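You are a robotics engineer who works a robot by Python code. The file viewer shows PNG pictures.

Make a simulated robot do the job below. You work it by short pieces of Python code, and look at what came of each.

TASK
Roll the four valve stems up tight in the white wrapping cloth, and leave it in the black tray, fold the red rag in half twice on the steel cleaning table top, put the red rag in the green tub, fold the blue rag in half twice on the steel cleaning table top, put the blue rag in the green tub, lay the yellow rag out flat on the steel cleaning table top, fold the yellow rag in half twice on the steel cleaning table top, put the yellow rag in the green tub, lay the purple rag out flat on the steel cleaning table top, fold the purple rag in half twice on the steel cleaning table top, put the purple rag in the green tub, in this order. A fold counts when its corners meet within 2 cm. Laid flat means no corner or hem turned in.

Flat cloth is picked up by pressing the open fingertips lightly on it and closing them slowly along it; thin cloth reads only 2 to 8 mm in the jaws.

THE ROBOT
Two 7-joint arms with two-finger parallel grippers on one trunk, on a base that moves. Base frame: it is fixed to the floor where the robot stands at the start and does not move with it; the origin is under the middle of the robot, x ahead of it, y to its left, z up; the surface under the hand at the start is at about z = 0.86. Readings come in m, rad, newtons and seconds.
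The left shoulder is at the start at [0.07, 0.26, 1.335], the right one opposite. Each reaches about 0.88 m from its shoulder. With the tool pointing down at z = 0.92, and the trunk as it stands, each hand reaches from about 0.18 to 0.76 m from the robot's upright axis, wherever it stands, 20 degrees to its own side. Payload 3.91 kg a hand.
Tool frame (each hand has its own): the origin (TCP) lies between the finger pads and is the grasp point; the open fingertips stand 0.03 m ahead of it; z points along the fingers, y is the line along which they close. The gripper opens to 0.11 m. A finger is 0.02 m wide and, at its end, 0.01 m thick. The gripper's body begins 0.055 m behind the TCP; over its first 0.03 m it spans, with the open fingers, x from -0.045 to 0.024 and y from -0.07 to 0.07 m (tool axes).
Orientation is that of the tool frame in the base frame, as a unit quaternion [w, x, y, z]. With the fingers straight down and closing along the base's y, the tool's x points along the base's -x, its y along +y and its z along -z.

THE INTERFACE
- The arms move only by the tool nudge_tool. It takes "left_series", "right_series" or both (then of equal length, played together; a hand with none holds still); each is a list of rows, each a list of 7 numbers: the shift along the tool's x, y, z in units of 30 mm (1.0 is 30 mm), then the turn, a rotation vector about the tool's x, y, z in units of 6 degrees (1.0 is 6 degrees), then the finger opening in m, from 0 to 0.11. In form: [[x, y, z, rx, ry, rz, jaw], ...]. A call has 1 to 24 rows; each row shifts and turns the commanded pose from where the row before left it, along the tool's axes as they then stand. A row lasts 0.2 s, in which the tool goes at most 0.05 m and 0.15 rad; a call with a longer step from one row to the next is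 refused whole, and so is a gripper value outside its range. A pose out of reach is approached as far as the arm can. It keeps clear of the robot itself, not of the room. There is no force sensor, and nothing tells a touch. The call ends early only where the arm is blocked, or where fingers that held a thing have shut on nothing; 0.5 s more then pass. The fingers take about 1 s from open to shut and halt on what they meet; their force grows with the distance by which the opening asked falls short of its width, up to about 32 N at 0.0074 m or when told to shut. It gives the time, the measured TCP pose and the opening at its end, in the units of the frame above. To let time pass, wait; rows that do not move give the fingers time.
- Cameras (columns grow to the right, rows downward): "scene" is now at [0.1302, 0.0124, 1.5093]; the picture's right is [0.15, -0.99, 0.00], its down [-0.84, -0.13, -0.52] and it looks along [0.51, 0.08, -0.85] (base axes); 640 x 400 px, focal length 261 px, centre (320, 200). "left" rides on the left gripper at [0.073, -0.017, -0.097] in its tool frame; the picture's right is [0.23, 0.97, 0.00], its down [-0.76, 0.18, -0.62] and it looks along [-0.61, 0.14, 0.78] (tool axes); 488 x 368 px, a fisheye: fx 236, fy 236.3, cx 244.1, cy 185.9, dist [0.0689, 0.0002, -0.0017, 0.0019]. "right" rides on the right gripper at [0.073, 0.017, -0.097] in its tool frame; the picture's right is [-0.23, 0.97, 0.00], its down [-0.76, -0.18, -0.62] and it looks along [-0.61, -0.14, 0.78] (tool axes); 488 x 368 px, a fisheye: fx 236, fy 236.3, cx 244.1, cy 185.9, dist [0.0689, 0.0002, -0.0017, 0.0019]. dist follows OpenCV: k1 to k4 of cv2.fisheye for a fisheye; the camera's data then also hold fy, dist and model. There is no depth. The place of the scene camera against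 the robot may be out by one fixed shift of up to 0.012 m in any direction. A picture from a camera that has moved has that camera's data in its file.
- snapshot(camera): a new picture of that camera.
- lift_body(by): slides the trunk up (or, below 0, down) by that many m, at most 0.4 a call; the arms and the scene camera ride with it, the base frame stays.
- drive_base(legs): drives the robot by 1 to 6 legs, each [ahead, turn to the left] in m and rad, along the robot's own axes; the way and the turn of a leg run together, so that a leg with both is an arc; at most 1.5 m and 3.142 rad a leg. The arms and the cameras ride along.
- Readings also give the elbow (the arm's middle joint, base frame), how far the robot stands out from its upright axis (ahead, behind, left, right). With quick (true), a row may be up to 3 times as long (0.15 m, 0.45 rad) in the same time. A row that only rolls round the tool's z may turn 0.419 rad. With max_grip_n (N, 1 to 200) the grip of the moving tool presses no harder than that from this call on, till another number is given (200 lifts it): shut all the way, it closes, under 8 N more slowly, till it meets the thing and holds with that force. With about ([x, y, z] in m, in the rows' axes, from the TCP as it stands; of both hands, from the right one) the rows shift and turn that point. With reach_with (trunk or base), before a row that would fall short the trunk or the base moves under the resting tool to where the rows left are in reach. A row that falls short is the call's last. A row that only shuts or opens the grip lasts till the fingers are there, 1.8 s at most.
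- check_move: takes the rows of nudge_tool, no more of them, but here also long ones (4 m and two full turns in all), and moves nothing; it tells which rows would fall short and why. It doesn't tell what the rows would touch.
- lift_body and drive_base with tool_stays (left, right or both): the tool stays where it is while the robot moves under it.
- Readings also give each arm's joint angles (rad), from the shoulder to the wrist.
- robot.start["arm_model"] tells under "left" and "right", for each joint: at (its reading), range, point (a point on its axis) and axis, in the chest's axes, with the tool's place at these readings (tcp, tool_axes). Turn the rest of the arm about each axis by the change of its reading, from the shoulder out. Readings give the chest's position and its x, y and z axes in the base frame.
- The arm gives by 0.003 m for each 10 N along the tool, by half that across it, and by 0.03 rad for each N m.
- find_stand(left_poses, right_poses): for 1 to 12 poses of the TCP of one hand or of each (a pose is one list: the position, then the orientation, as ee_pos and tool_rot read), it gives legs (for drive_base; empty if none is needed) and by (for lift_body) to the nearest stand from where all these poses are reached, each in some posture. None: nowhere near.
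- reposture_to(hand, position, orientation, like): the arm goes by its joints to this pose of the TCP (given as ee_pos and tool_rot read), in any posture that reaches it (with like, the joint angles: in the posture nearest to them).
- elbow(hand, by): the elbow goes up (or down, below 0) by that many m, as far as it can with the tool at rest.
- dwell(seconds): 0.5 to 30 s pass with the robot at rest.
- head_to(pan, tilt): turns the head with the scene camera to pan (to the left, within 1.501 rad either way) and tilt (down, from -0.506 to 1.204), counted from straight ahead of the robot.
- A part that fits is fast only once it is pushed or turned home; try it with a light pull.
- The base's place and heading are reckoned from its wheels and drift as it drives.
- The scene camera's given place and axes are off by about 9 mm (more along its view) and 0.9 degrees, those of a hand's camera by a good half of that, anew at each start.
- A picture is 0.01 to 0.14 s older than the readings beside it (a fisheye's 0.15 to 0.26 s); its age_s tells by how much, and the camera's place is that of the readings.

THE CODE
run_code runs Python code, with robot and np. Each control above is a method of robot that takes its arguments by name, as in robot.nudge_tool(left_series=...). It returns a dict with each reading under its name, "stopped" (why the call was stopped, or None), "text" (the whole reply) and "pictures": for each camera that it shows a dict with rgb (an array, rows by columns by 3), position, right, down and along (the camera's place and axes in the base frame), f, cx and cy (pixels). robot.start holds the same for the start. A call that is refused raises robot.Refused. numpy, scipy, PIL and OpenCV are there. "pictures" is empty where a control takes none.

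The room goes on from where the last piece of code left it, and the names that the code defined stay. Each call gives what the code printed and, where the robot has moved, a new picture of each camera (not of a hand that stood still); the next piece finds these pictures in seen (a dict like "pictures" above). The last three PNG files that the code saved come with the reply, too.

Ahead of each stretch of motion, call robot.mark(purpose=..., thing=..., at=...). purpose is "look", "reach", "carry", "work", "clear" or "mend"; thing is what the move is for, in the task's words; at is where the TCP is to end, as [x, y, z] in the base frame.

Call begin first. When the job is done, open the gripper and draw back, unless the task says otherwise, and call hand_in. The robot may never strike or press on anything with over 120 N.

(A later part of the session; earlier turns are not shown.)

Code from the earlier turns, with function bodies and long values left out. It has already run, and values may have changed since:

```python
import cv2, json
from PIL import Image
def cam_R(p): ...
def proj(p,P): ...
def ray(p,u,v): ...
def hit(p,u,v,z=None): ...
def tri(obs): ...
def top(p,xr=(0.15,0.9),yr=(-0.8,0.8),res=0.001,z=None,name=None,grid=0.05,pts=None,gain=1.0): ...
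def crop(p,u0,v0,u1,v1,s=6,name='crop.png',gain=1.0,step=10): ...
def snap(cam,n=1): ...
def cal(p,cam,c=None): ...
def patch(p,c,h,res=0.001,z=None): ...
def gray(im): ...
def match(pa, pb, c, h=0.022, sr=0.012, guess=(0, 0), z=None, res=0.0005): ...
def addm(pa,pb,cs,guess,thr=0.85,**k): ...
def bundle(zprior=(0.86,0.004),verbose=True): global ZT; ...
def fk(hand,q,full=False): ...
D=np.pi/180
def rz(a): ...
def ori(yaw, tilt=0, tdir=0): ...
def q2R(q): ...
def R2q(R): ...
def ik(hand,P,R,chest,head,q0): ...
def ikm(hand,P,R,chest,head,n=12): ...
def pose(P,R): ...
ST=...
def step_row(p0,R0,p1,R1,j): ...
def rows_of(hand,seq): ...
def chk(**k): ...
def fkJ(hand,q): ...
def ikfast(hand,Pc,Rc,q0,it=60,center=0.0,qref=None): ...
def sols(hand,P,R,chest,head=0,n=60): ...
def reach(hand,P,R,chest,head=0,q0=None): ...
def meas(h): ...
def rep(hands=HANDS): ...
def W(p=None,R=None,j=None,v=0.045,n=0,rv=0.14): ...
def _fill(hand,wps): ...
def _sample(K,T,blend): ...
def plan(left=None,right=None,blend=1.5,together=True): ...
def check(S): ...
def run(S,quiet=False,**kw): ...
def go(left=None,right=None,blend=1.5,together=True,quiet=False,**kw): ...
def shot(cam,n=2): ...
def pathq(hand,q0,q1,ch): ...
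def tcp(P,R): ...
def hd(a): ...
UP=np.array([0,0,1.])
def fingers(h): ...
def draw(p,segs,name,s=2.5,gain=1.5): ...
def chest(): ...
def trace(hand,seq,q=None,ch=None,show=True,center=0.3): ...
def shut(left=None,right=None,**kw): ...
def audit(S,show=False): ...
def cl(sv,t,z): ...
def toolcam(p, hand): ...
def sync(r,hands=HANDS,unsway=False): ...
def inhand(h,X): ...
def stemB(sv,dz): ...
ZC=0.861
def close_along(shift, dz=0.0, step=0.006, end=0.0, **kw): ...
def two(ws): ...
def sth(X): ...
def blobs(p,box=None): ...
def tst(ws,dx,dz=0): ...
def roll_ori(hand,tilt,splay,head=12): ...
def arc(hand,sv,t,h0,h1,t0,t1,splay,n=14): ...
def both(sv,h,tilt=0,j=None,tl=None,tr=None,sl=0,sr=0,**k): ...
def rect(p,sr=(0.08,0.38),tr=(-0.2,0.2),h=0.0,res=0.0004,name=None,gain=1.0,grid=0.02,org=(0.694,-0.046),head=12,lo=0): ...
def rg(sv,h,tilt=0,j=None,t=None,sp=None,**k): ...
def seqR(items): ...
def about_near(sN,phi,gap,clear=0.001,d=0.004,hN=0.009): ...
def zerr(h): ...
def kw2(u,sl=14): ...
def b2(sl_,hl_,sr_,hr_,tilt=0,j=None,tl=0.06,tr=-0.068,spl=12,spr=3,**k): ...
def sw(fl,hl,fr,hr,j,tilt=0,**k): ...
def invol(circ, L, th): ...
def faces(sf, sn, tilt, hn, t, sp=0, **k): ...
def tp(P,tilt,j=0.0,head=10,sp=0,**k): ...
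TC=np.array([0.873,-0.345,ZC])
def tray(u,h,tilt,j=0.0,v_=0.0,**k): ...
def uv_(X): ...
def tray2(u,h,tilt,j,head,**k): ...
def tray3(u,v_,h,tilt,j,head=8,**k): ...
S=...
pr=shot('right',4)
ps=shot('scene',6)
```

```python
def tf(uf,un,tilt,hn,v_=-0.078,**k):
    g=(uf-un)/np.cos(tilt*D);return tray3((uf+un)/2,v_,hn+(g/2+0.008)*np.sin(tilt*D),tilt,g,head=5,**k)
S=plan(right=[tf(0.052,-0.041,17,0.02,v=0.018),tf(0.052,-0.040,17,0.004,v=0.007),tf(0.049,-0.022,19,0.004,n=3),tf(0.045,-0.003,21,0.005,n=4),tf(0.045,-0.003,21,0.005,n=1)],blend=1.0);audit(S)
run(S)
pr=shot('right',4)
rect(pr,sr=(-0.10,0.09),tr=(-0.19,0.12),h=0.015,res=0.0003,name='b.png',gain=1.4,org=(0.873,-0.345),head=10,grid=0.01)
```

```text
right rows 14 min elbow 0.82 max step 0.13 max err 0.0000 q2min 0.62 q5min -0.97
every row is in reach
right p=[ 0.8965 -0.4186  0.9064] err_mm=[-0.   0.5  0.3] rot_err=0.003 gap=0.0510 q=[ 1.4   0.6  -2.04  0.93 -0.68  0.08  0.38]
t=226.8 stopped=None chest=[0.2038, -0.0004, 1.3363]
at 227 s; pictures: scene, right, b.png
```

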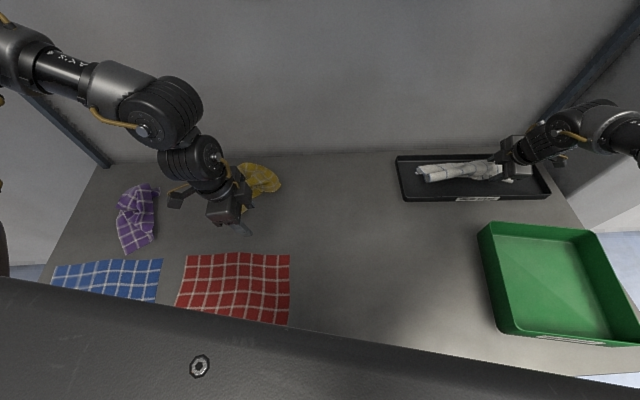

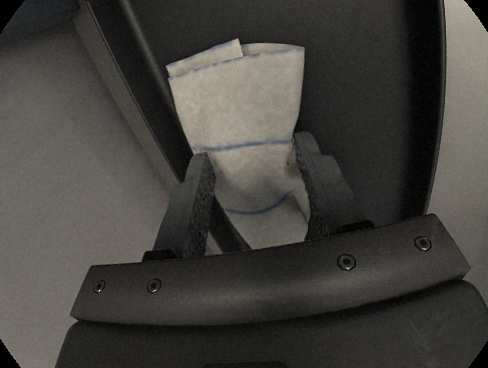

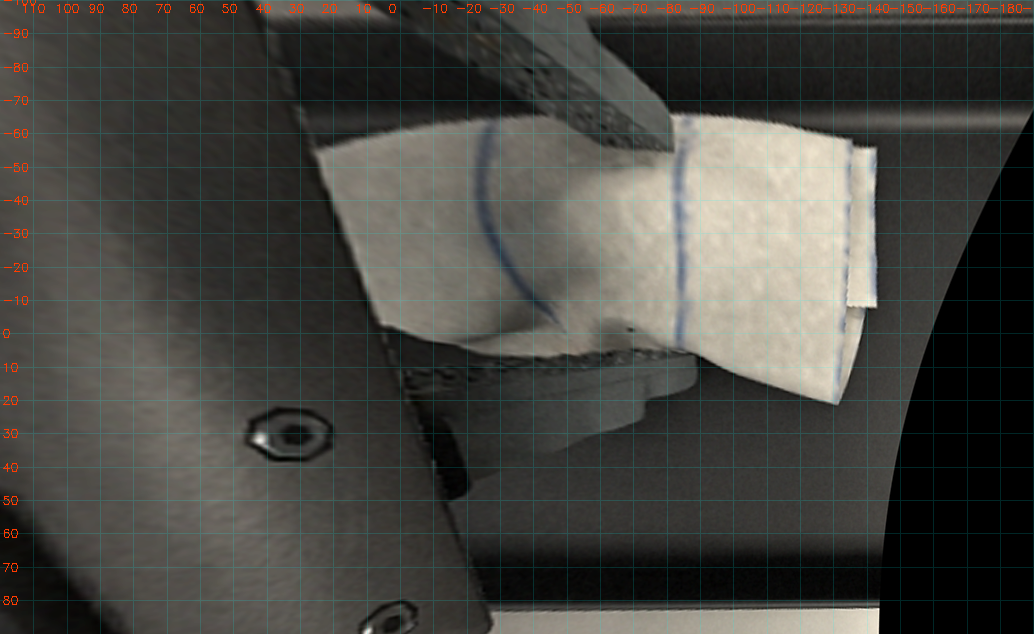

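```python
robot.mark(purpose='clear',thing='white wrapping cloth roll',at=[0.72,-0.26,1.02])
S=plan(right=[tf(0.046,-0.010,21,0.010,n=1.5),tf(0.044,-0.020,20,0.04,v=0.018),tray3(-0.03,-0.02,0.13,18,0.07,head=8,v=0.035)],blend=1.0);audit(S);run(S)
pr=shot('right',4);ps=shot('scene',6)
rect(ps,sr=(-0.11,0.11),tr=(-0.23,0.23),h=0.02,res=0.00045,name='a.png',gain=1.4,org=(0.873,-0.345),head=10,grid=0.02)
rect(pr,sr=(-0.10,0.09),tr=(-0.18,0.19),h=0.02,res=0.00035,name='b.png',gain=1.4,org=(0.873,-0.345),head=10,grid=0.02)
crop(ps,390,140,560,205,6,'c.png',gain=1.3)
```

```text
right rows 8 min elbow 0.89 max step 0.14 max err 0.0000 q2min 0.63 q5min -1.09
every row is in reach
right p=[ 0.8379 -0.3721  1.0196] err_mm=[ 0.2 -0.9  0.1] rot_err=0.004 gap=0.0700 q=[ 1.68  0.76 -2.02  1.47 -0.94 -0.06  0.59]
t=229.0 stopped=None chest=[0.2041, -0.0003, 1.3348]
at 229 s; pictures: scene, right, a.png, b.png, c.png
```

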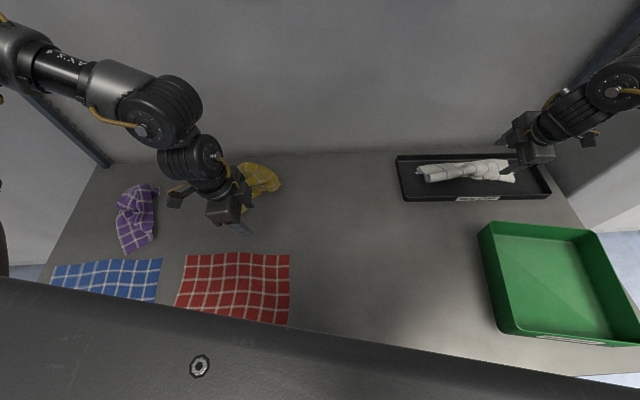

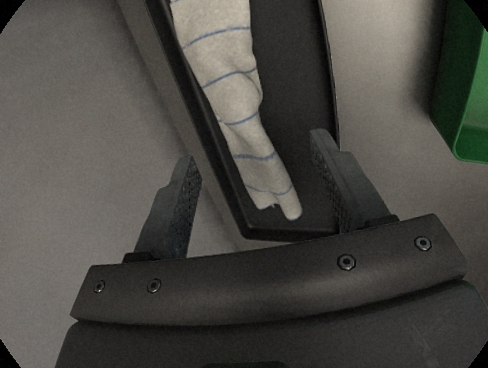

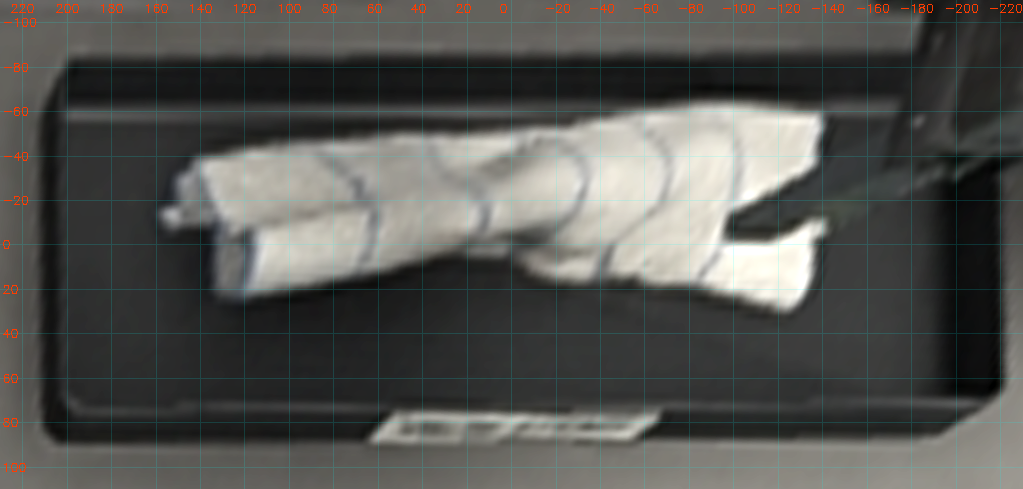

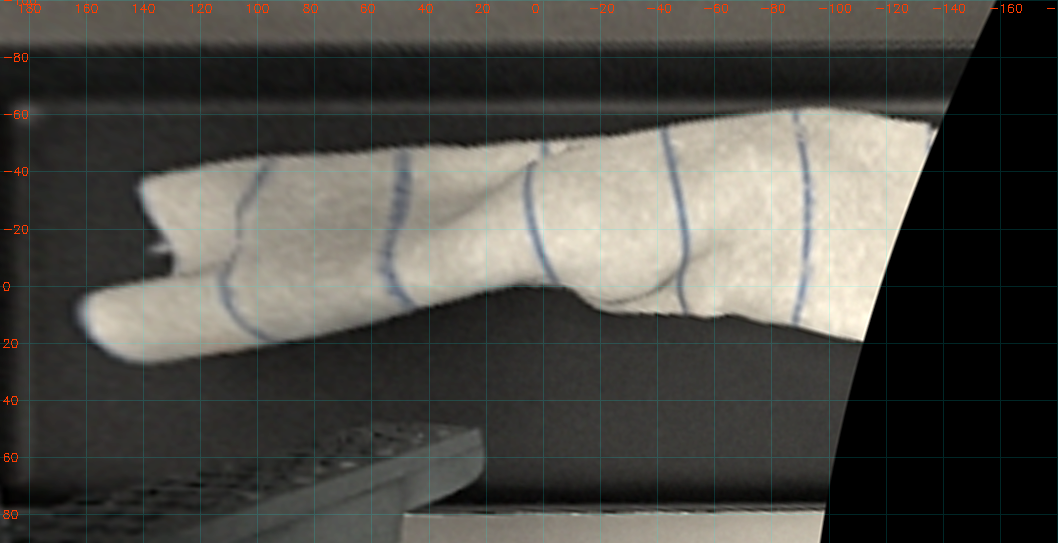

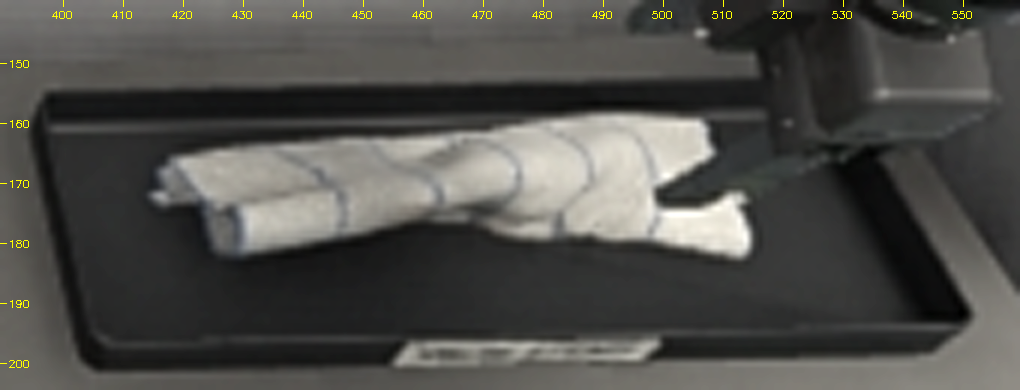

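```python
PIC={}
PIC['s0']=shot('scene',8);PIC['l0']=shot('left',8)
robot.mark(purpose='reach',thing='red rag',at=[0.412,0.139,0.89])
r=robot.drive_base(legs=[[-0.145,0.0],[0.0,0.35]]);print(r['stopped'],r['robot x, y, heading'],r['chest position'])
sync(r,unsway=True)
crop(PIC['s0'],100,150,300,270,5,'a.png',gain=1.5)
crop(PIC['l0'],320,0,488,180,5,'b.png',gain=1.8)
```

```text
None [0.0563, -0.0009, 0.361] [0.0557, -0.0002, 1.3348]
at 232 s; pictures: scene, right, left, a.png, b.png
```

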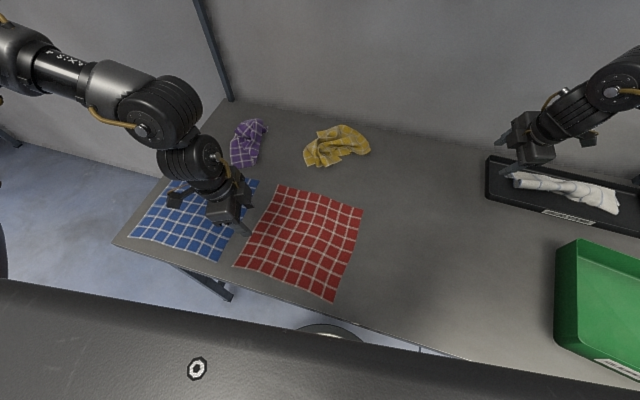

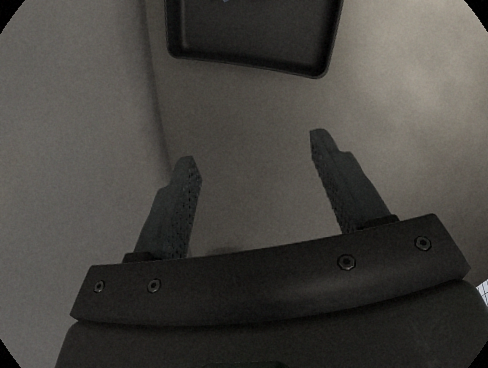

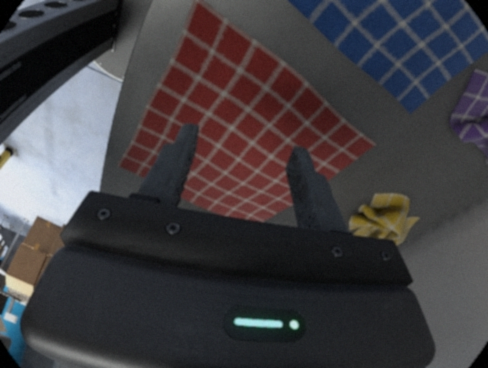

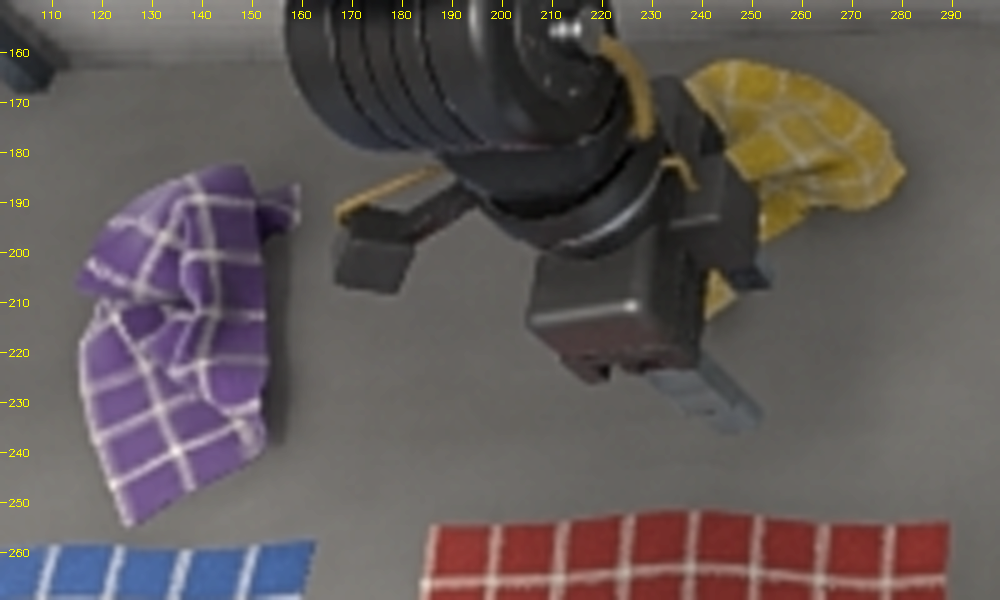

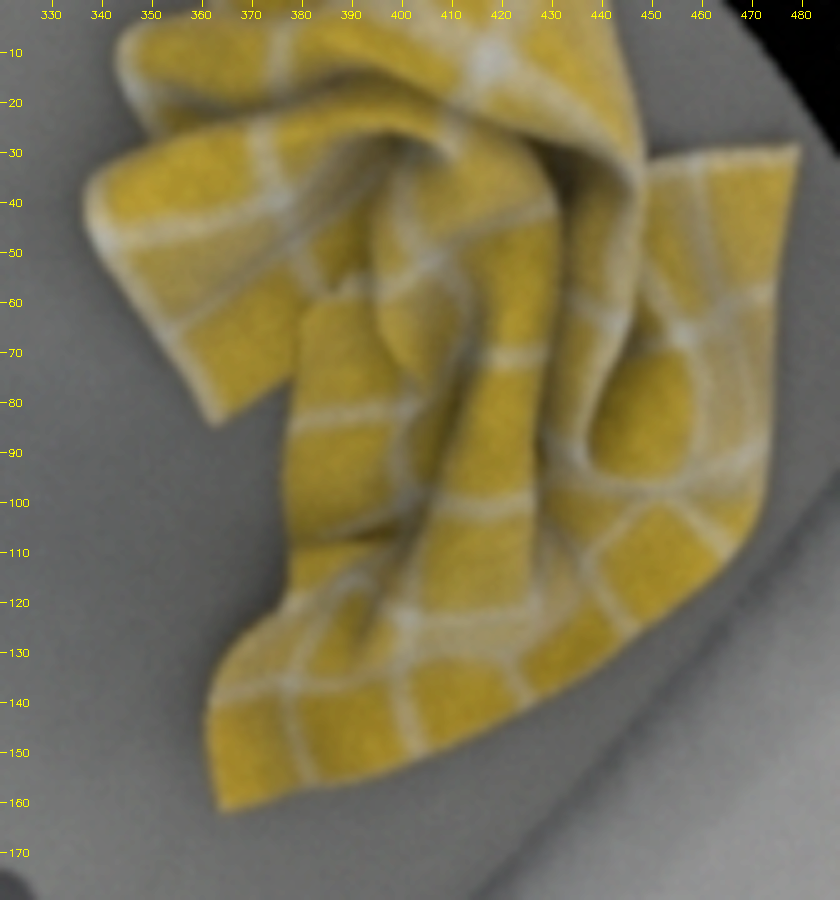

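```python
def UVp(U,V,h=0.0): return U*hd(12)+V*hd(102)+UP*(ZC+h)
def toUV(X): X=np.array(X);return np.array([X@hd(12),X@hd(102),X[2]-ZC])
def tab(p,Ur=(0.25,0.65),Vr=(-0.05,0.4),h=0.0,res=0.0005,name=None,gain=1.0,grid=0.02,lo=0,pts=None,lab=1):
    us=np.arange(Ur[1],Ur[0],-res);vs=np.arange(Vr[1],Vr[0],-res);Ug,Vg=np.meshgrid(us,vs,indexing='ij')
    X=UP*(ZC+h)+Ug[...,None]*hd(12)+Vg[...,None]*hd(102)
    uv=proj(p,X).astype(np.float32);im=cv2.remap(np.ascontiguousarray(p['rgb']),uv[...,0],uv[...,1],cv2.INTER_CUBIC)
    im=np.clip((im.astype(float)-lo)*gain,0,255).astype(np.uint8)
    if grid:
        ov=im.copy();A=np.arange(np.ceil(Ur[0]/grid-1e-6)*grid,Ur[1],grid);B=np.arange(np.ceil(Vr[0]/grid-1e-6)*grid,Vr[1],grid)
        for a in A: r=int(round((Ur[1]-a)/res));cv2.line(ov,(0,r),(im.shape[1],r),(0,255,255),1)
        for a in B: r=int(round((Vr[1]-a)/res));cv2.line(ov,(r,0),(r,im.shape[0]),(0,255,255),1)
        im=cv2.addWeighted(ov,0.15,im,0.85,0)
        for a in A[::lab]: cv2.putText(im,'%d'%round(a*1000),(2,int(round((Ur[1]-a)/res))+4),0,0.4,(0,255,0),1)
        for a in B[::lab]: cv2.putText(im,'%d'%round(a*1000),(int(round((Vr[1]-a)/res))-12,12),0,0.4,(0,255,0),1)
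    if pts is not None:
        for q in pts: cv2.circle(im,(int(round((Vr[1]-q[1])/res)),int(round((Ur[1]-q[0])/res))),4,(255,0,255),1)
    if name: Image.fromarray(im).save(name)
    return im
ps=shot('scene',6);pl=shot('left',5)
tab(ps,(0.26,0.62),(-0.02,0.36),res=0.0004,name='a.png',gain=1.4)
tab(pl,(0.26,0.62),(-0.02,0.36),res=0.0004,name='b.png',gain=1.6)
print(ST['rd']['chest axes'])
```

```text
[[0.9363, 0.3512, 0.0], [-0.3512, 0.9363, -0.0009], [-0.0004, 0.0008, 1.0]]
at 232 s; pictures: a.png, b.png
```

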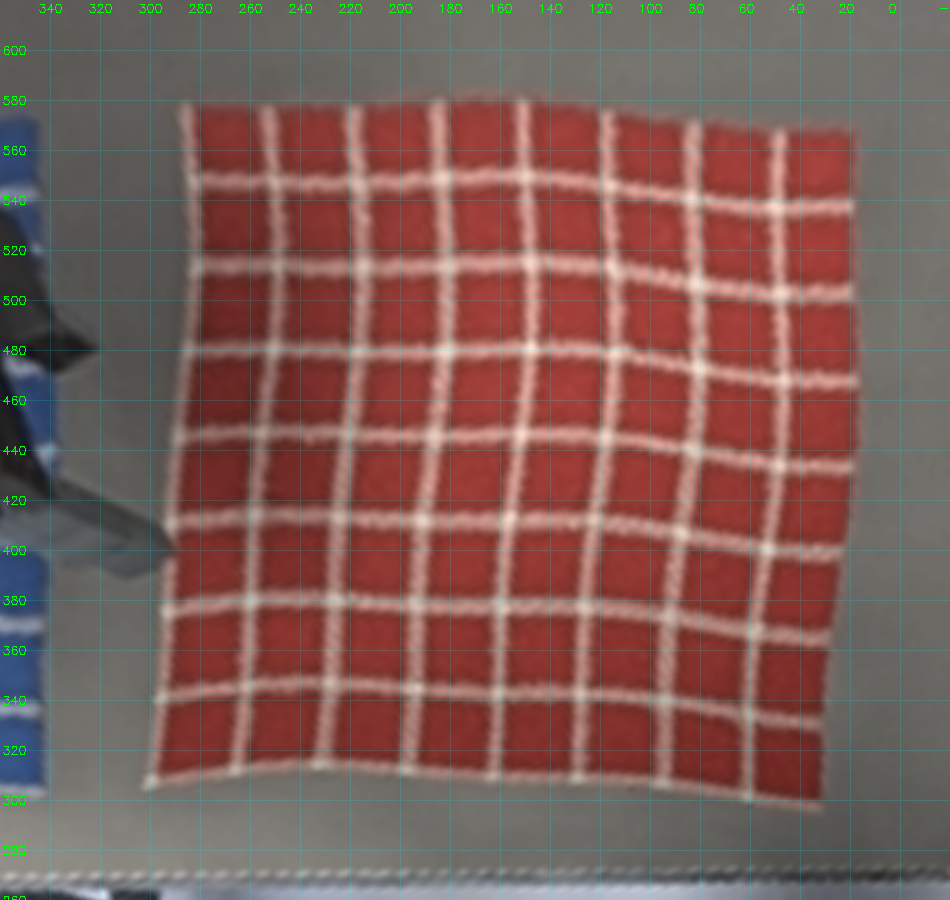

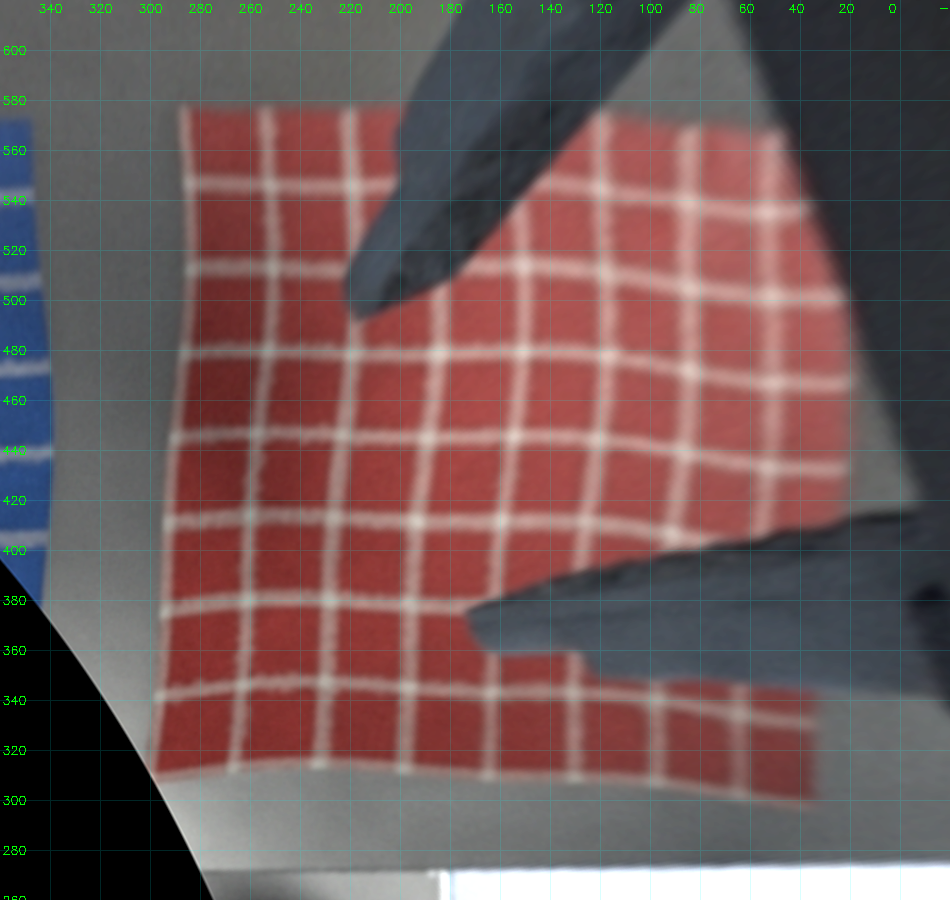

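```python
def one(hand,U,V,h,th,j,tilt=0,sp=0,**k):
    R=roll_ori(hand,tilt,sp,head=th);return W(tcp(UVp(U,V,h),R),R,j,**k)
def hh(U,V,th,a,h,j,tilt=0,spl=0,spr=0,dl=0,**k):
    c=UVp(U,V,h);out=[]
    for hand,sg,sp in(('left',1,spl),('right',-1,spr)):
        R=roll_ori(hand,tilt,sp,head=th);out.append(W(tcp(c+sg*a*hd(th+90)+UP*(dl if sg>0 else 0),R),R,j,**k))
    return tuple(out)
def dUV(th): return np.array([np.cos((th-12)*D),np.sin((th-12)*D)])
def test(ws,blend=1.5):
    S=plan(**two(ws),blend=blend);audit(S)
    for h in S:
        o=trace(h,S[h],show=False);print(h,'q7 range %.2f %.2f'%(o[:,6].min(),o[:,6].max()),'q4 max %.2f'%o[:,3].max(),'end',np.round(o[-1,:7],2))
    return S
C0=(0.4378,0.156);th0=8.9;a0=0.1142
appr=[hh(*C0,th0,a0,0.06,0.03,v=0.05),hh(*C0,th0,a0,0.025,0.03,v=0.025)]
def fold1(C0,th0,a0,C1,th1,L=0.123):
    d=dUV(th1);C1=np.array(C1);Cs=C1-0.16*d
    return [hh(*C0,th0,a0,0.012,0,v=0.01),hh(*C0,th0,a0+0.001,0.07,0,v=0.025),hh(*(0.8*np.array(C0)+0.2*Cs),th0+0.12*(th1-th0),a0+0.001,L+0.008,0,v=0.03),hh(*Cs,th1,a0+0.001,L+0.006,0,v=0.03,rv=0.12),
            hh(*(Cs+0.03*d),th1,a0+0.001,L-0.012,0,v=0.025),hh(*(C1-0.02*d),th1,a0+0.001,0.016,0,v=0.03),hh(*C1,th1,a0+0.001,0.006,0,v=0.012)]
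for C1,th1 in (((0.50,0.03),-40),((0.50,0.03),-30),((0.48,0.03),-45)):
    print(C1,th1);S=test(appr+[hh(*C0,th0,a0,0,0.03)]+fold1(C0,th0,a0,C1,th1))
```

```text
(0.5, 0.03) -40
left rows 33 min elbow 1.13 max step 0.14 max err 0.0000 q2min -0.04 q5min -1.13
right rows 33 min elbow 1.50 max step 0.33 max err 0.0819 q2min -0.23 q5min -1.45
right hand would fall short: row 16, 17, 18, 19, 20, 21, 22 (row 16: joint 5, 7 at its end (1 is at the shoulder); short by 0.008 m and 0.052 rad; another posture of the arm reaches the last pose; with reach_with the robot looks for a place from which the rows are in reach)
left q7 range 0.16 1.72 q4 max 2.35 end [ 1.41 -0.04 -1.99  1.13 -1.13  0.03  0.16]
right q7 range 0.59 2.98 q4 max 2.08 end [ 1.41  0.11 -2.08  2.02 -1.15 -0.37  2.93]
(0.5, 0.03) -30
left rows 32 min elbow 1.24 max step 0.13 max err 0.0000 q2min 0.01 q5min -1.12
right rows 32 min elbow 1.50 max step 0.30 max err 0.0617 q2min -0.20 q5min -1.45
right hand would fall short: row 17, 18, 19, 20 (row 17: joint 5, 7 at its end (1 is at the shoulder); short by 0.029 m and 0.175 rad; another posture of the arm reaches the last pose; with reach_with the robot looks for a place from which the rows are in reach)
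left q7 range 0.37 1.72 q4 max 2.35 end [ 1.42  0.01 -2.    1.24 -1.12 -0.    0.37]
right q7 range 0.59 2.98 q4 max 2.16 end [ 1.42  0.16 -2.08  2.02 -1.14 -0.36  2.7 ]
(0.48, 0.03) -45
left rows 34 min elbow 1.20 max step 0.12 max err 0.0000 q2min -0.04 q5min -1.13
right rows 34 min elbow 1.50 max step 0.33 max err 0.1064 q2min -0.24 q5min -1.45
right hand would fall short: row 16, 17, 18, 19, 20, 21, 22, 23, 24 (row 16: joint 5, 7 at its end (1 is at the shoulder); short by 0.023 m and 0.157 rad; the last pose is in reach with the trunk moved by -0.05 m; with reach_with the robot looks for a place from which the rows are in reach)
left q7 range 0.13 1.72 q4 max 2.35 end [ 1.42 -0.04 -2.    1.2  -1.13  0.    0.13]
right q7 range 0.59 2.98 q4 max 2.06 end [ 1.18  0.16 -1.8   2.01 -1.45 -0.45  2.98]
at 232 s; pictures: scene
```

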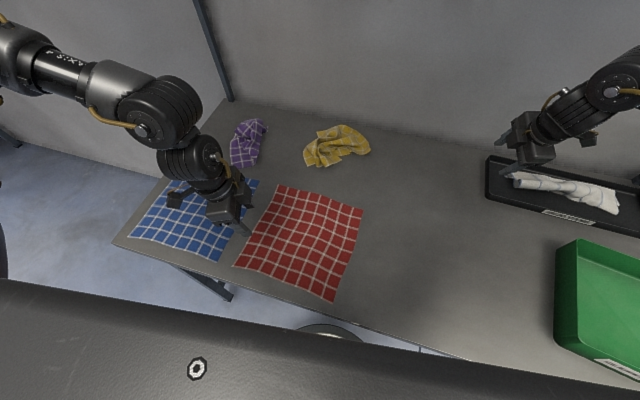

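```python
FL=np.diag([-1.,-1.,1.])
def hh(U,V,th,a,h,j,tilt=0,spl=0,spr=0,dl=0,flip=False,**k):
    c=UVp(U,V,h);out=[]
    for hand,sg,sp in(('left',1,spl),('right',-1,spr)):
        R=roll_ori(hand,tilt,sp,head=th)
        if flip and sg<0: R=R@FL
        out.append(W(tcp(c+sg*a*hd(th+90)+UP*(dl if sg>0 else 0),R),R,j,**k))
    return tuple(out)
def fold1(C0,th0,a0,C1,th1,L=0.123,trav=0.16,**f):
    d=dUV(th1)*np.sign(trav);C1=np.array(C1);Cs=C1-abs(trav)*d;a=a0+0.001
    return [hh(*C0,th0,a0,0.012,0,v=0.01,**f),hh(*C0,th0,a,0.07,0,v=0.025,**f),hh(*(0.8*np.array(C0)+0.2*Cs),th0+0.12*(th1-th0),a,L+0.008,0,v=0.03,**f),hh(*Cs,th1,a,L+0.006,0,v=0.03,rv=0.12,**f),
            hh(*(Cs+0.03*d),th1,a,L-0.012,0,v=0.025,**f),hh(*(C1-0.02*d),th1,a,0.016,0,v=0.03,**f),hh(*C1,th1,a,0.006,0,v=0.012,**f)]
pR=ST['cmd']['right'][0];print(toUV(pR),toUV(ST['cmd']['left'][0]))
mid=hh(0.56,0.04,th0+95,0.0,0.11,0.05)[1]
mid=(W(v=0.05),W(tcp(UVp(0.58,-0.12,0.11),ori(195)),ori(195),0.05,v=0.05,rv=0.145))
appr=[mid,hh(*C0,th0,a0,0.06,0.03,v=0.05,flip=True,rv=0.145),hh(*C0,th0,a0,0.025,0.03,v=0.025,flip=True)]
for C1,th1 in (((0.50,0.0),-40),((0.51,0.0),-45)):
    print(C1,th1)
    d=dUV(th1);C2=np.array(C1)-0.0675*d;th2=th1+90
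    second=[hh(*C1,th1,a0,0.05,0.03,flip=True),hh(*C2,th2,0.048,0.05,0.03,spl=8,spr=8),hh(*C2,th2,0.048,0.0,0.03,spl=8,spr=8)]+fold1(C2,th2,0.048,C2+0.10*dUV(th2),th2,spl=8,spr=8)
    S=plan(**two(appr+[hh(*C0,th0,a0,0,0.03,flip=True)]+fold1(C0,th0,a0,C1,th1,flip=True)+second))
    for h in S:
        o=trace(h,S[h],show=False);print(h,len(o),'q7 %.2f %.2f'%(o[:,6].min(),o[:,6].max()),'q4 %.2f %.2f'%(o[:,3].min(),o[:,3].max()),'q2min %.2f q5min %.2f err %.4f step %.2f'%(o[:,1].min(),o[:,4].min(),o[:,8].max(),o[1:,7].max()))
    try: print(check(S))
    except Exception as e: print(e)
```

```text
[ 0.736 -0.288  0.159] [0.39  0.267 0.148]
(0.5, 0.0) -40
left 72 q7 0.19 2.69 q4 1.11 2.36 q2min -0.11 q5min -1.14 err 0.0000 step 0.19
right 72 q7 -1.12 1.31 q4 1.16 2.22 q2min -0.31 q5min -1.11 err 0.0000 step 0.18
every row is in reach
(0.51, 0.0) -45
left 73 q7 0.04 2.52 q4 0.97 2.36 q2min -0.16 q5min -1.15 err 0.0000 step 0.19
right 73 q7 -1.12 1.38 q4 1.12 2.15 q2min -0.30 q5min -1.11 err 0.0000 step 0.16
every row is in reach
at 232 s; pictures: scene
```

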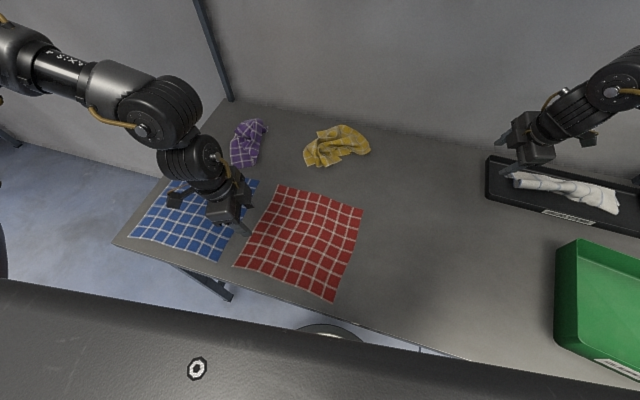

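```python
robot.mark(purpose='reach',thing='red rag',at=[float(x) for x in hh(*C0,th0,a0,0.0,0.03,flip=True)[1]['p']])
S=plan(**two(appr));audit(S);run(S,max_grip_n=200)
pr=shot('right',3);pl=shot('left',3)
tab(pl,(0.38,0.51),(0.19,0.33),res=0.0002,name='a.png',gain=1.6,grid=0.01)
tab(pr,(0.37,0.50),(-0.01,0.13),res=0.0002,name='b.png',gain=1.6,grid=0.01)
```

```text
left rows 23 min elbow 1.96 max step 0.06 max err 0.0000 q2min 0.52 q5min -1.09
right rows 23 min elbow 1.47 max step 0.10 max err 0.0000 q2min -0.09 q5min -1.11
every row is in reach
left p=[0.3784 0.3565 0.9162] err_mm=[0.3 0.1 0.2] rot_err=0.004 gap=0.0292 q=[ 1.55  0.49 -2.2   1.96 -0.98 -0.25  1.2 ]
right p=[0.4139 0.131  0.9161] err_mm=[0.4 0.2 0.1] rot_err=0.004 gap=0.0309 q=[ 1.54 -0.12 -2.16  1.79 -1.01 -0.15 -1.05]
t=237.5 stopped=None chest=[0.0564, -0.0013, 1.3406]
at 237 s; pictures: scene, right, left, a.png, b.png
```

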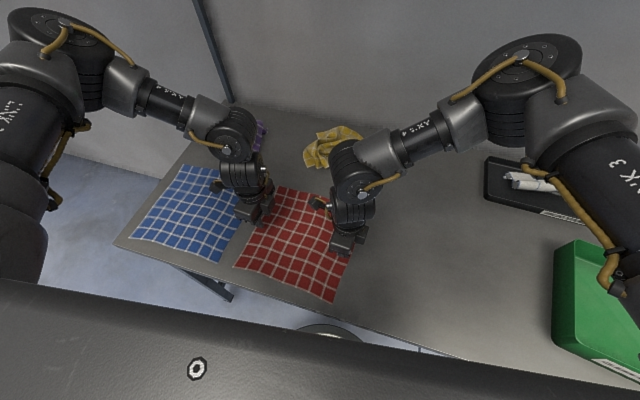

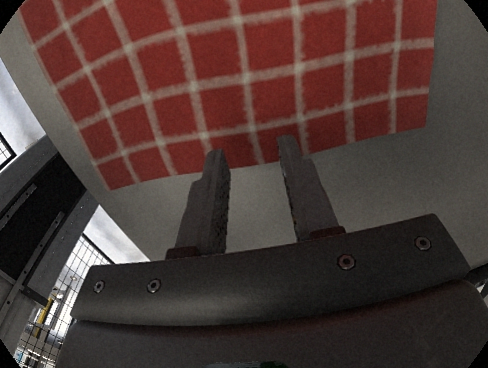

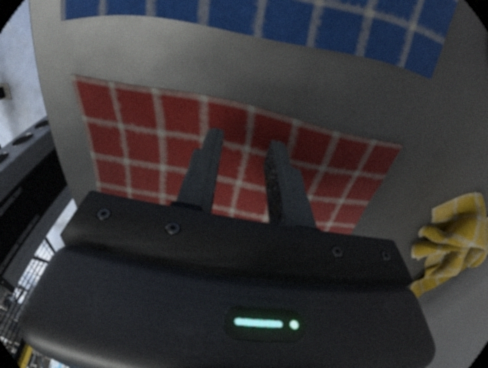

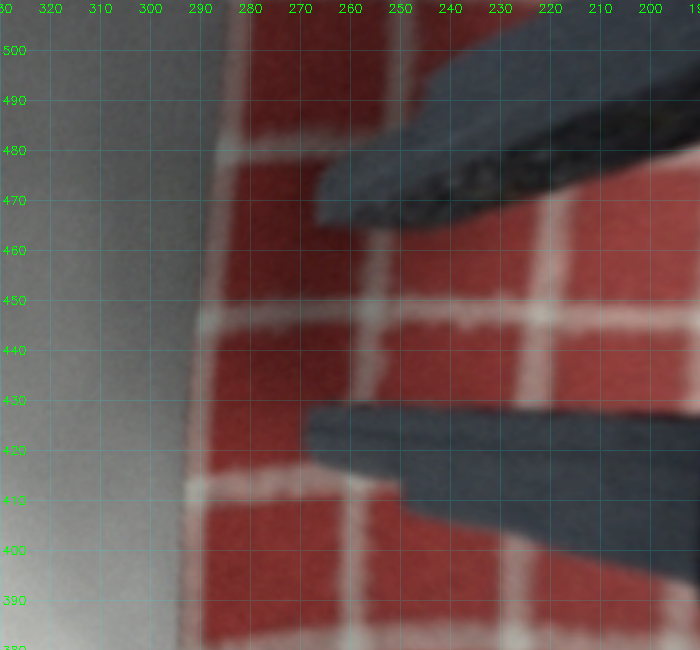

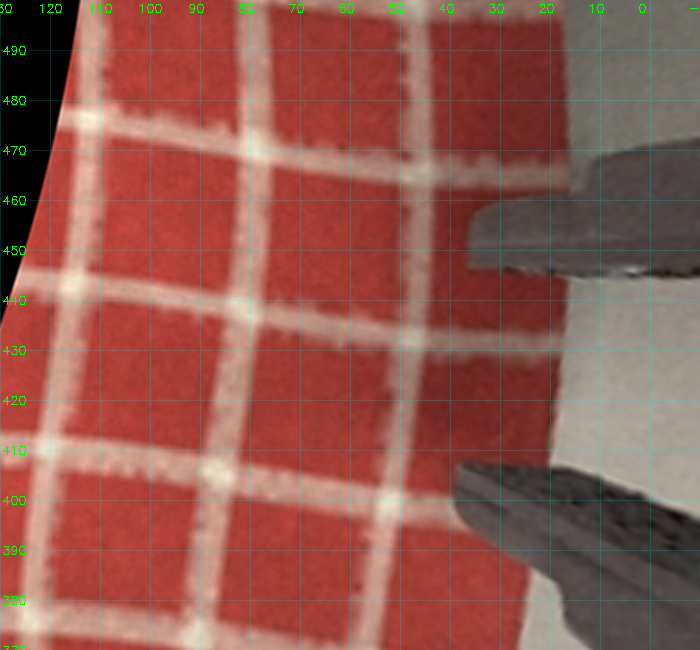

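```python
C0=(0.4373,0.156);th0=8.1;a0=0.1143
go(**two([hh(*C0,th0,a0,0.008,0.03,flip=True,v=0.015),hh(*C0,th0,a0,-0.0015,0.03,flip=True,v=0.006)]),blend=1.0)
Z3=np.zeros(3)
close_along({'left':Z3,'right':Z3},step=0.006)
pr=shot('right',2);pl=shot('left',2)
crop(pl,150,60,350,220,4,'a.png',gain=1.7,step=20)
crop(pr,150,60,350,220,4,'b.png',gain=1.4,step=20)
```

```text
left p=[0.3796 0.3564 0.8916] err_mm=[ 0.4 -0.3  2.1] rot_err=0.005 gap=0.0292 q=[ 1.46  0.49 -2.14  1.89 -1.   -0.29  1.13]
right p=[0.4113 0.1307 0.8915] err_mm=[-0.1  0.3  2. ] rot_err=0.003 gap=0.0282 q=[ 1.44 -0.11 -2.14  1.73 -1.04 -0.2  -1.11]
t=238.8 stopped=None chest=[0.0553, -0.0016, 1.3412]
left p=[0.3798 0.3566 0.8918] err_mm=[ 0.6 -0.1  2.3] rot_err=0.003 gap=0.0024 q=[ 1.46  0.5  -2.14  1.89 -1.   -0.28  1.13]
right p=[0.4114 0.1308 0.8916] err_mm=[-0.   0.4  2.1] rot_err=0.005 gap=0.0024 q=[ 1.44 -0.11 -2.13  1.73 -1.04 -0.21 -1.1 ]
t=241.2 stopped=None chest=[0.0555, -0.0018, 1.341]
at 241 s; pictures: scene, right, left, a.png, b.png
```

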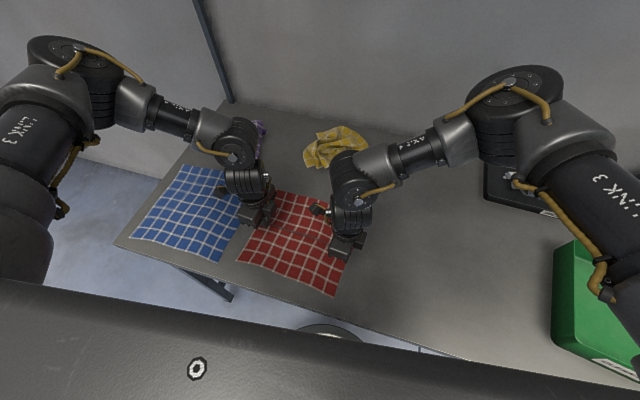

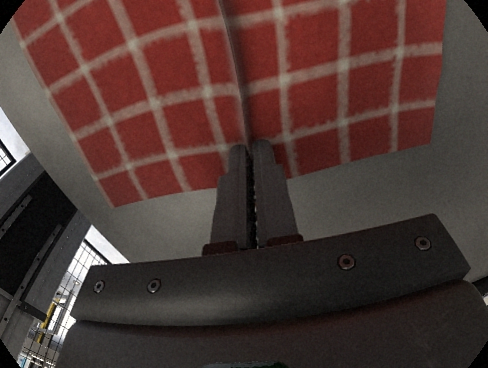

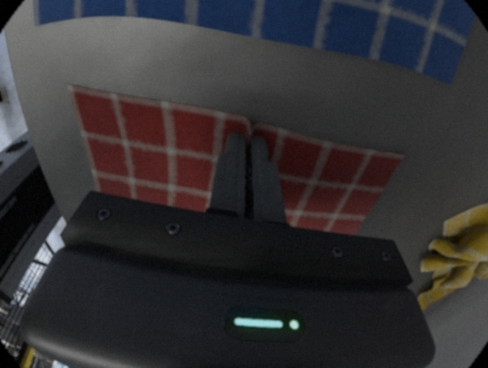

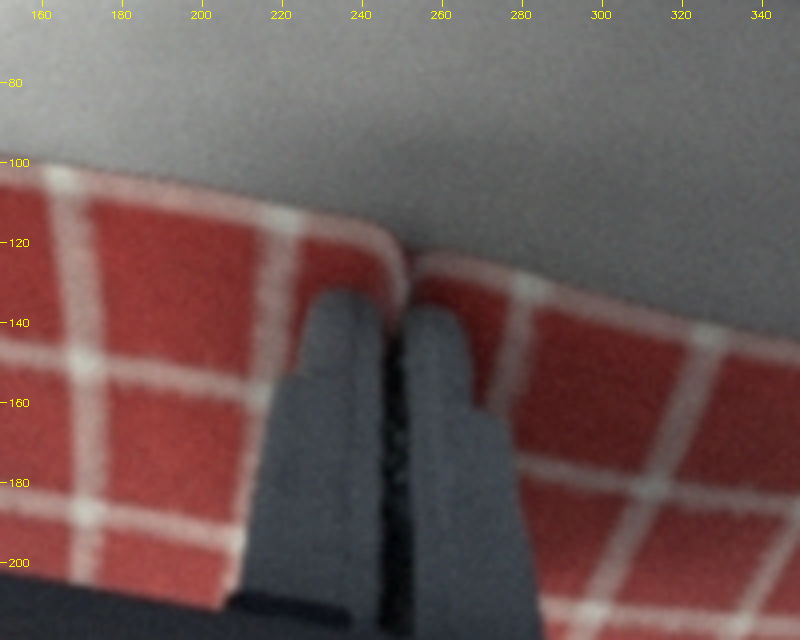

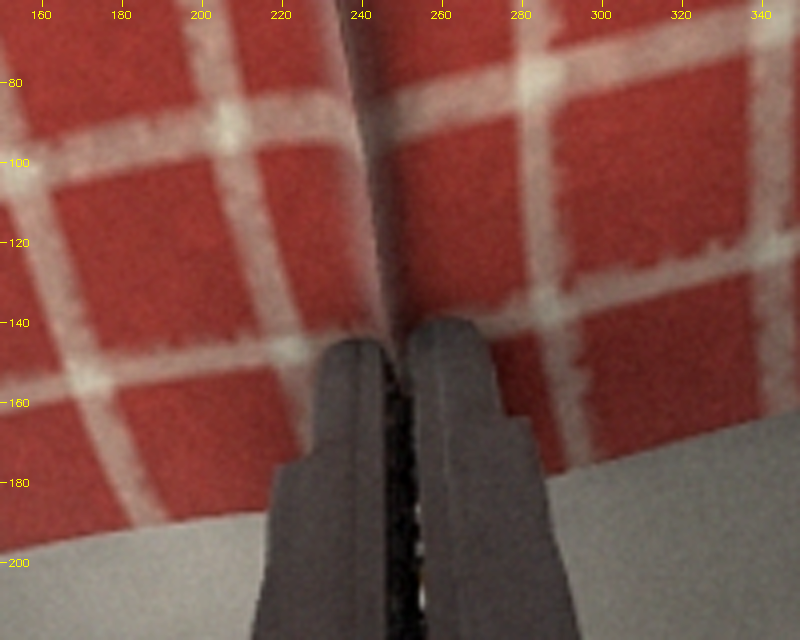

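```python
tab(pl,(0.29,0.60),(0.20,0.33),res=0.0003,name='a.png',gain=1.7,grid=0.01)
tab(pr,(0.28,0.59),(-0.01,0.12),res=0.0003,name='b.png',gain=1.5,grid=0.01)
print(toUV(meas('left')[0]),toUV(meas('right')[0]))
im=np.hstack([np.array(Image.open('a.png')),np.array(Image.open('b.png'))]);Image.fromarray(im).save('c.png');import os;os.remove('a.png');os.remove('b.png')
```

```text
[0.446 0.27  0.031] [0.43  0.042 0.031]
at 241 s; pictures: c.png
```

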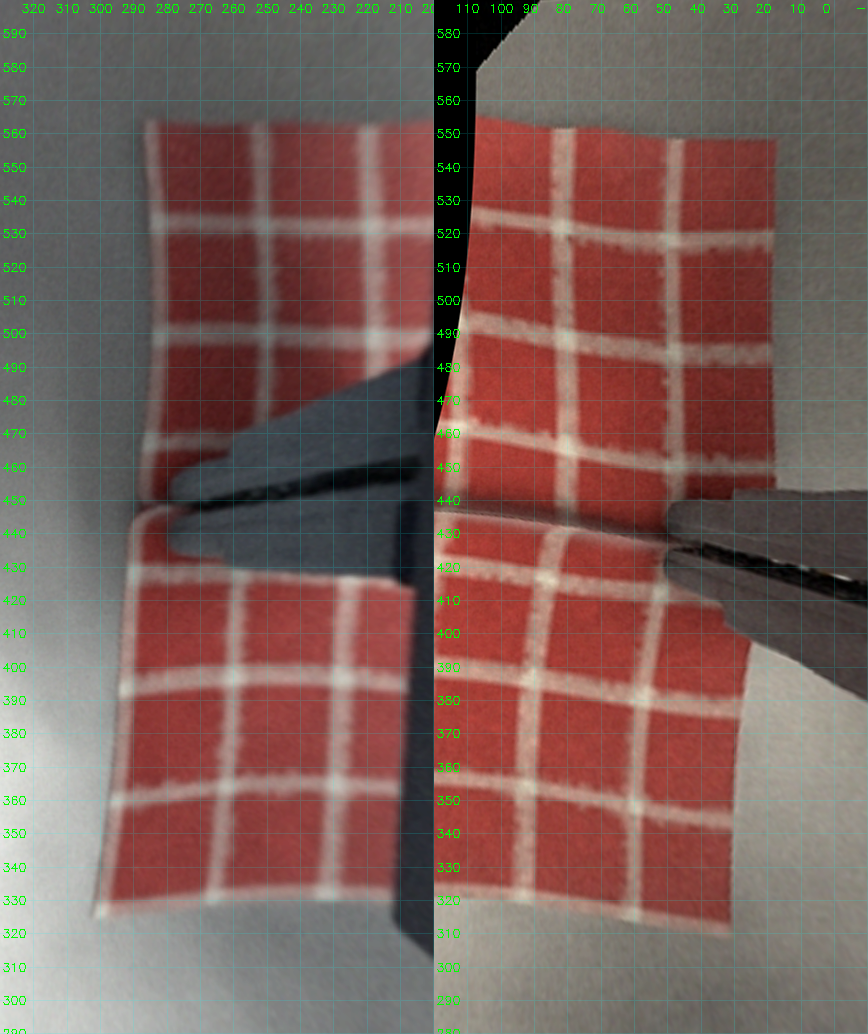

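```python
C1=(0.51,-0.012);th1=-42
ws=fold1(C0,th0,a0,C1,th1,L=0.121,flip=True)
robot.mark(purpose='work',thing='red rag (first fold)',at=[float(x) for x in ws[-1][1]['p']])
S=plan(**two(ws[:4]));audit(S);S2=None
run(S)
pr=shot('right',2);pl=shot('left',2);ps=shot('scene',2)
```

```text
left rows 14 min elbow 1.86 max step 0.12 max err 0.0000 q2min 0.26 q5min -1.10
right rows 14 min elbow 1.72 max step 0.17 max err 0.0000 q2min -0.29 q5min -1.12
every row is in reach
left p=[0.4594 0.2872 1.0178] err_mm=[-0.2  0.2 -0.2] rot_err=0.005 gap=0.0024 q=[ 1.74  0.27 -2.06  1.86 -1.1   0.03  0.47]
right p=[0.3058 0.1161 1.0184] err_mm=[0.5 0.4 0.4] rot_err=0.006 gap=0.0024 q=[ 1.67 -0.26 -1.89  2.18 -1.23 -0.12  0.35]
t=244.5 stopped=None chest=[0.0561, -0.0008, 1.3407]
at 245 s; pictures: scene, right, left
```

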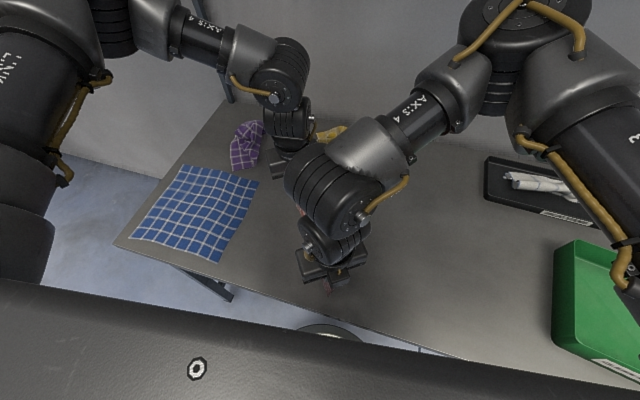

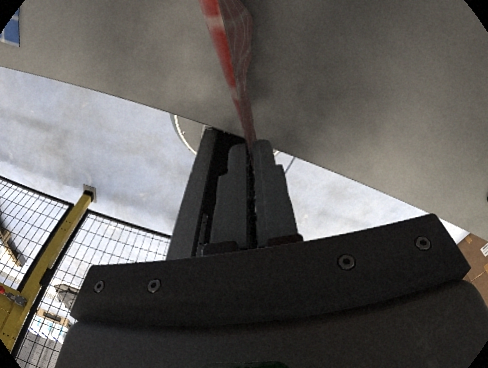

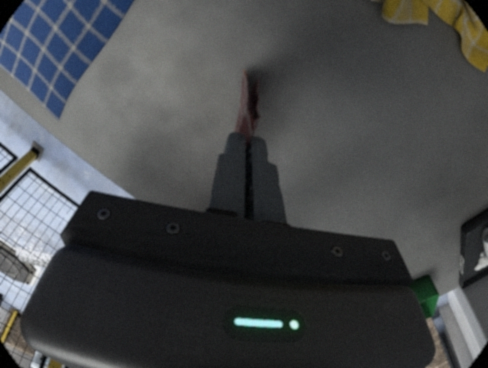

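```python
S=plan(**two(ws[4:]));audit(S);run(S)
pr=shot('right',3);pl=shot('left',3);ps=shot('scene',3)
tab(pl,(0.3,0.66),(-0.14,0.24),res=0.0004,name='a.png',gain=1.6)
tab(pr,(0.3,0.66),(-0.14,0.24),res=0.0004,name='b.png',gain=1.5)
```

```text
left rows 10 min elbow 0.91 max step 0.15 max err 0.0000 q2min -0.19 q5min -1.15
right rows 10 min elbow 2.07 max step 0.10 max err 0.0000 q2min -0.27 q5min -1.10
every row is in reach
left p=[0.5781 0.1798 0.8972] err_mm=[-0.4 -0.2  0.2] rot_err=0.002 gap=0.0024 q=[ 1.44 -0.21 -2.17  0.98 -1.02  0.2   0.19]
right p=[0.4244 0.0092 0.8972] err_mm=[0.2 0.6 0.2] rot_err=0.007 gap=0.0024 q=[ 1.44  0.19 -2.17  2.07 -1.06 -0.39 -0.24]
t=248.9 stopped=None chest=[0.0563, -0.0014, 1.3405]
at 249 s; pictures: scene, right, left, a.png, b.png
```

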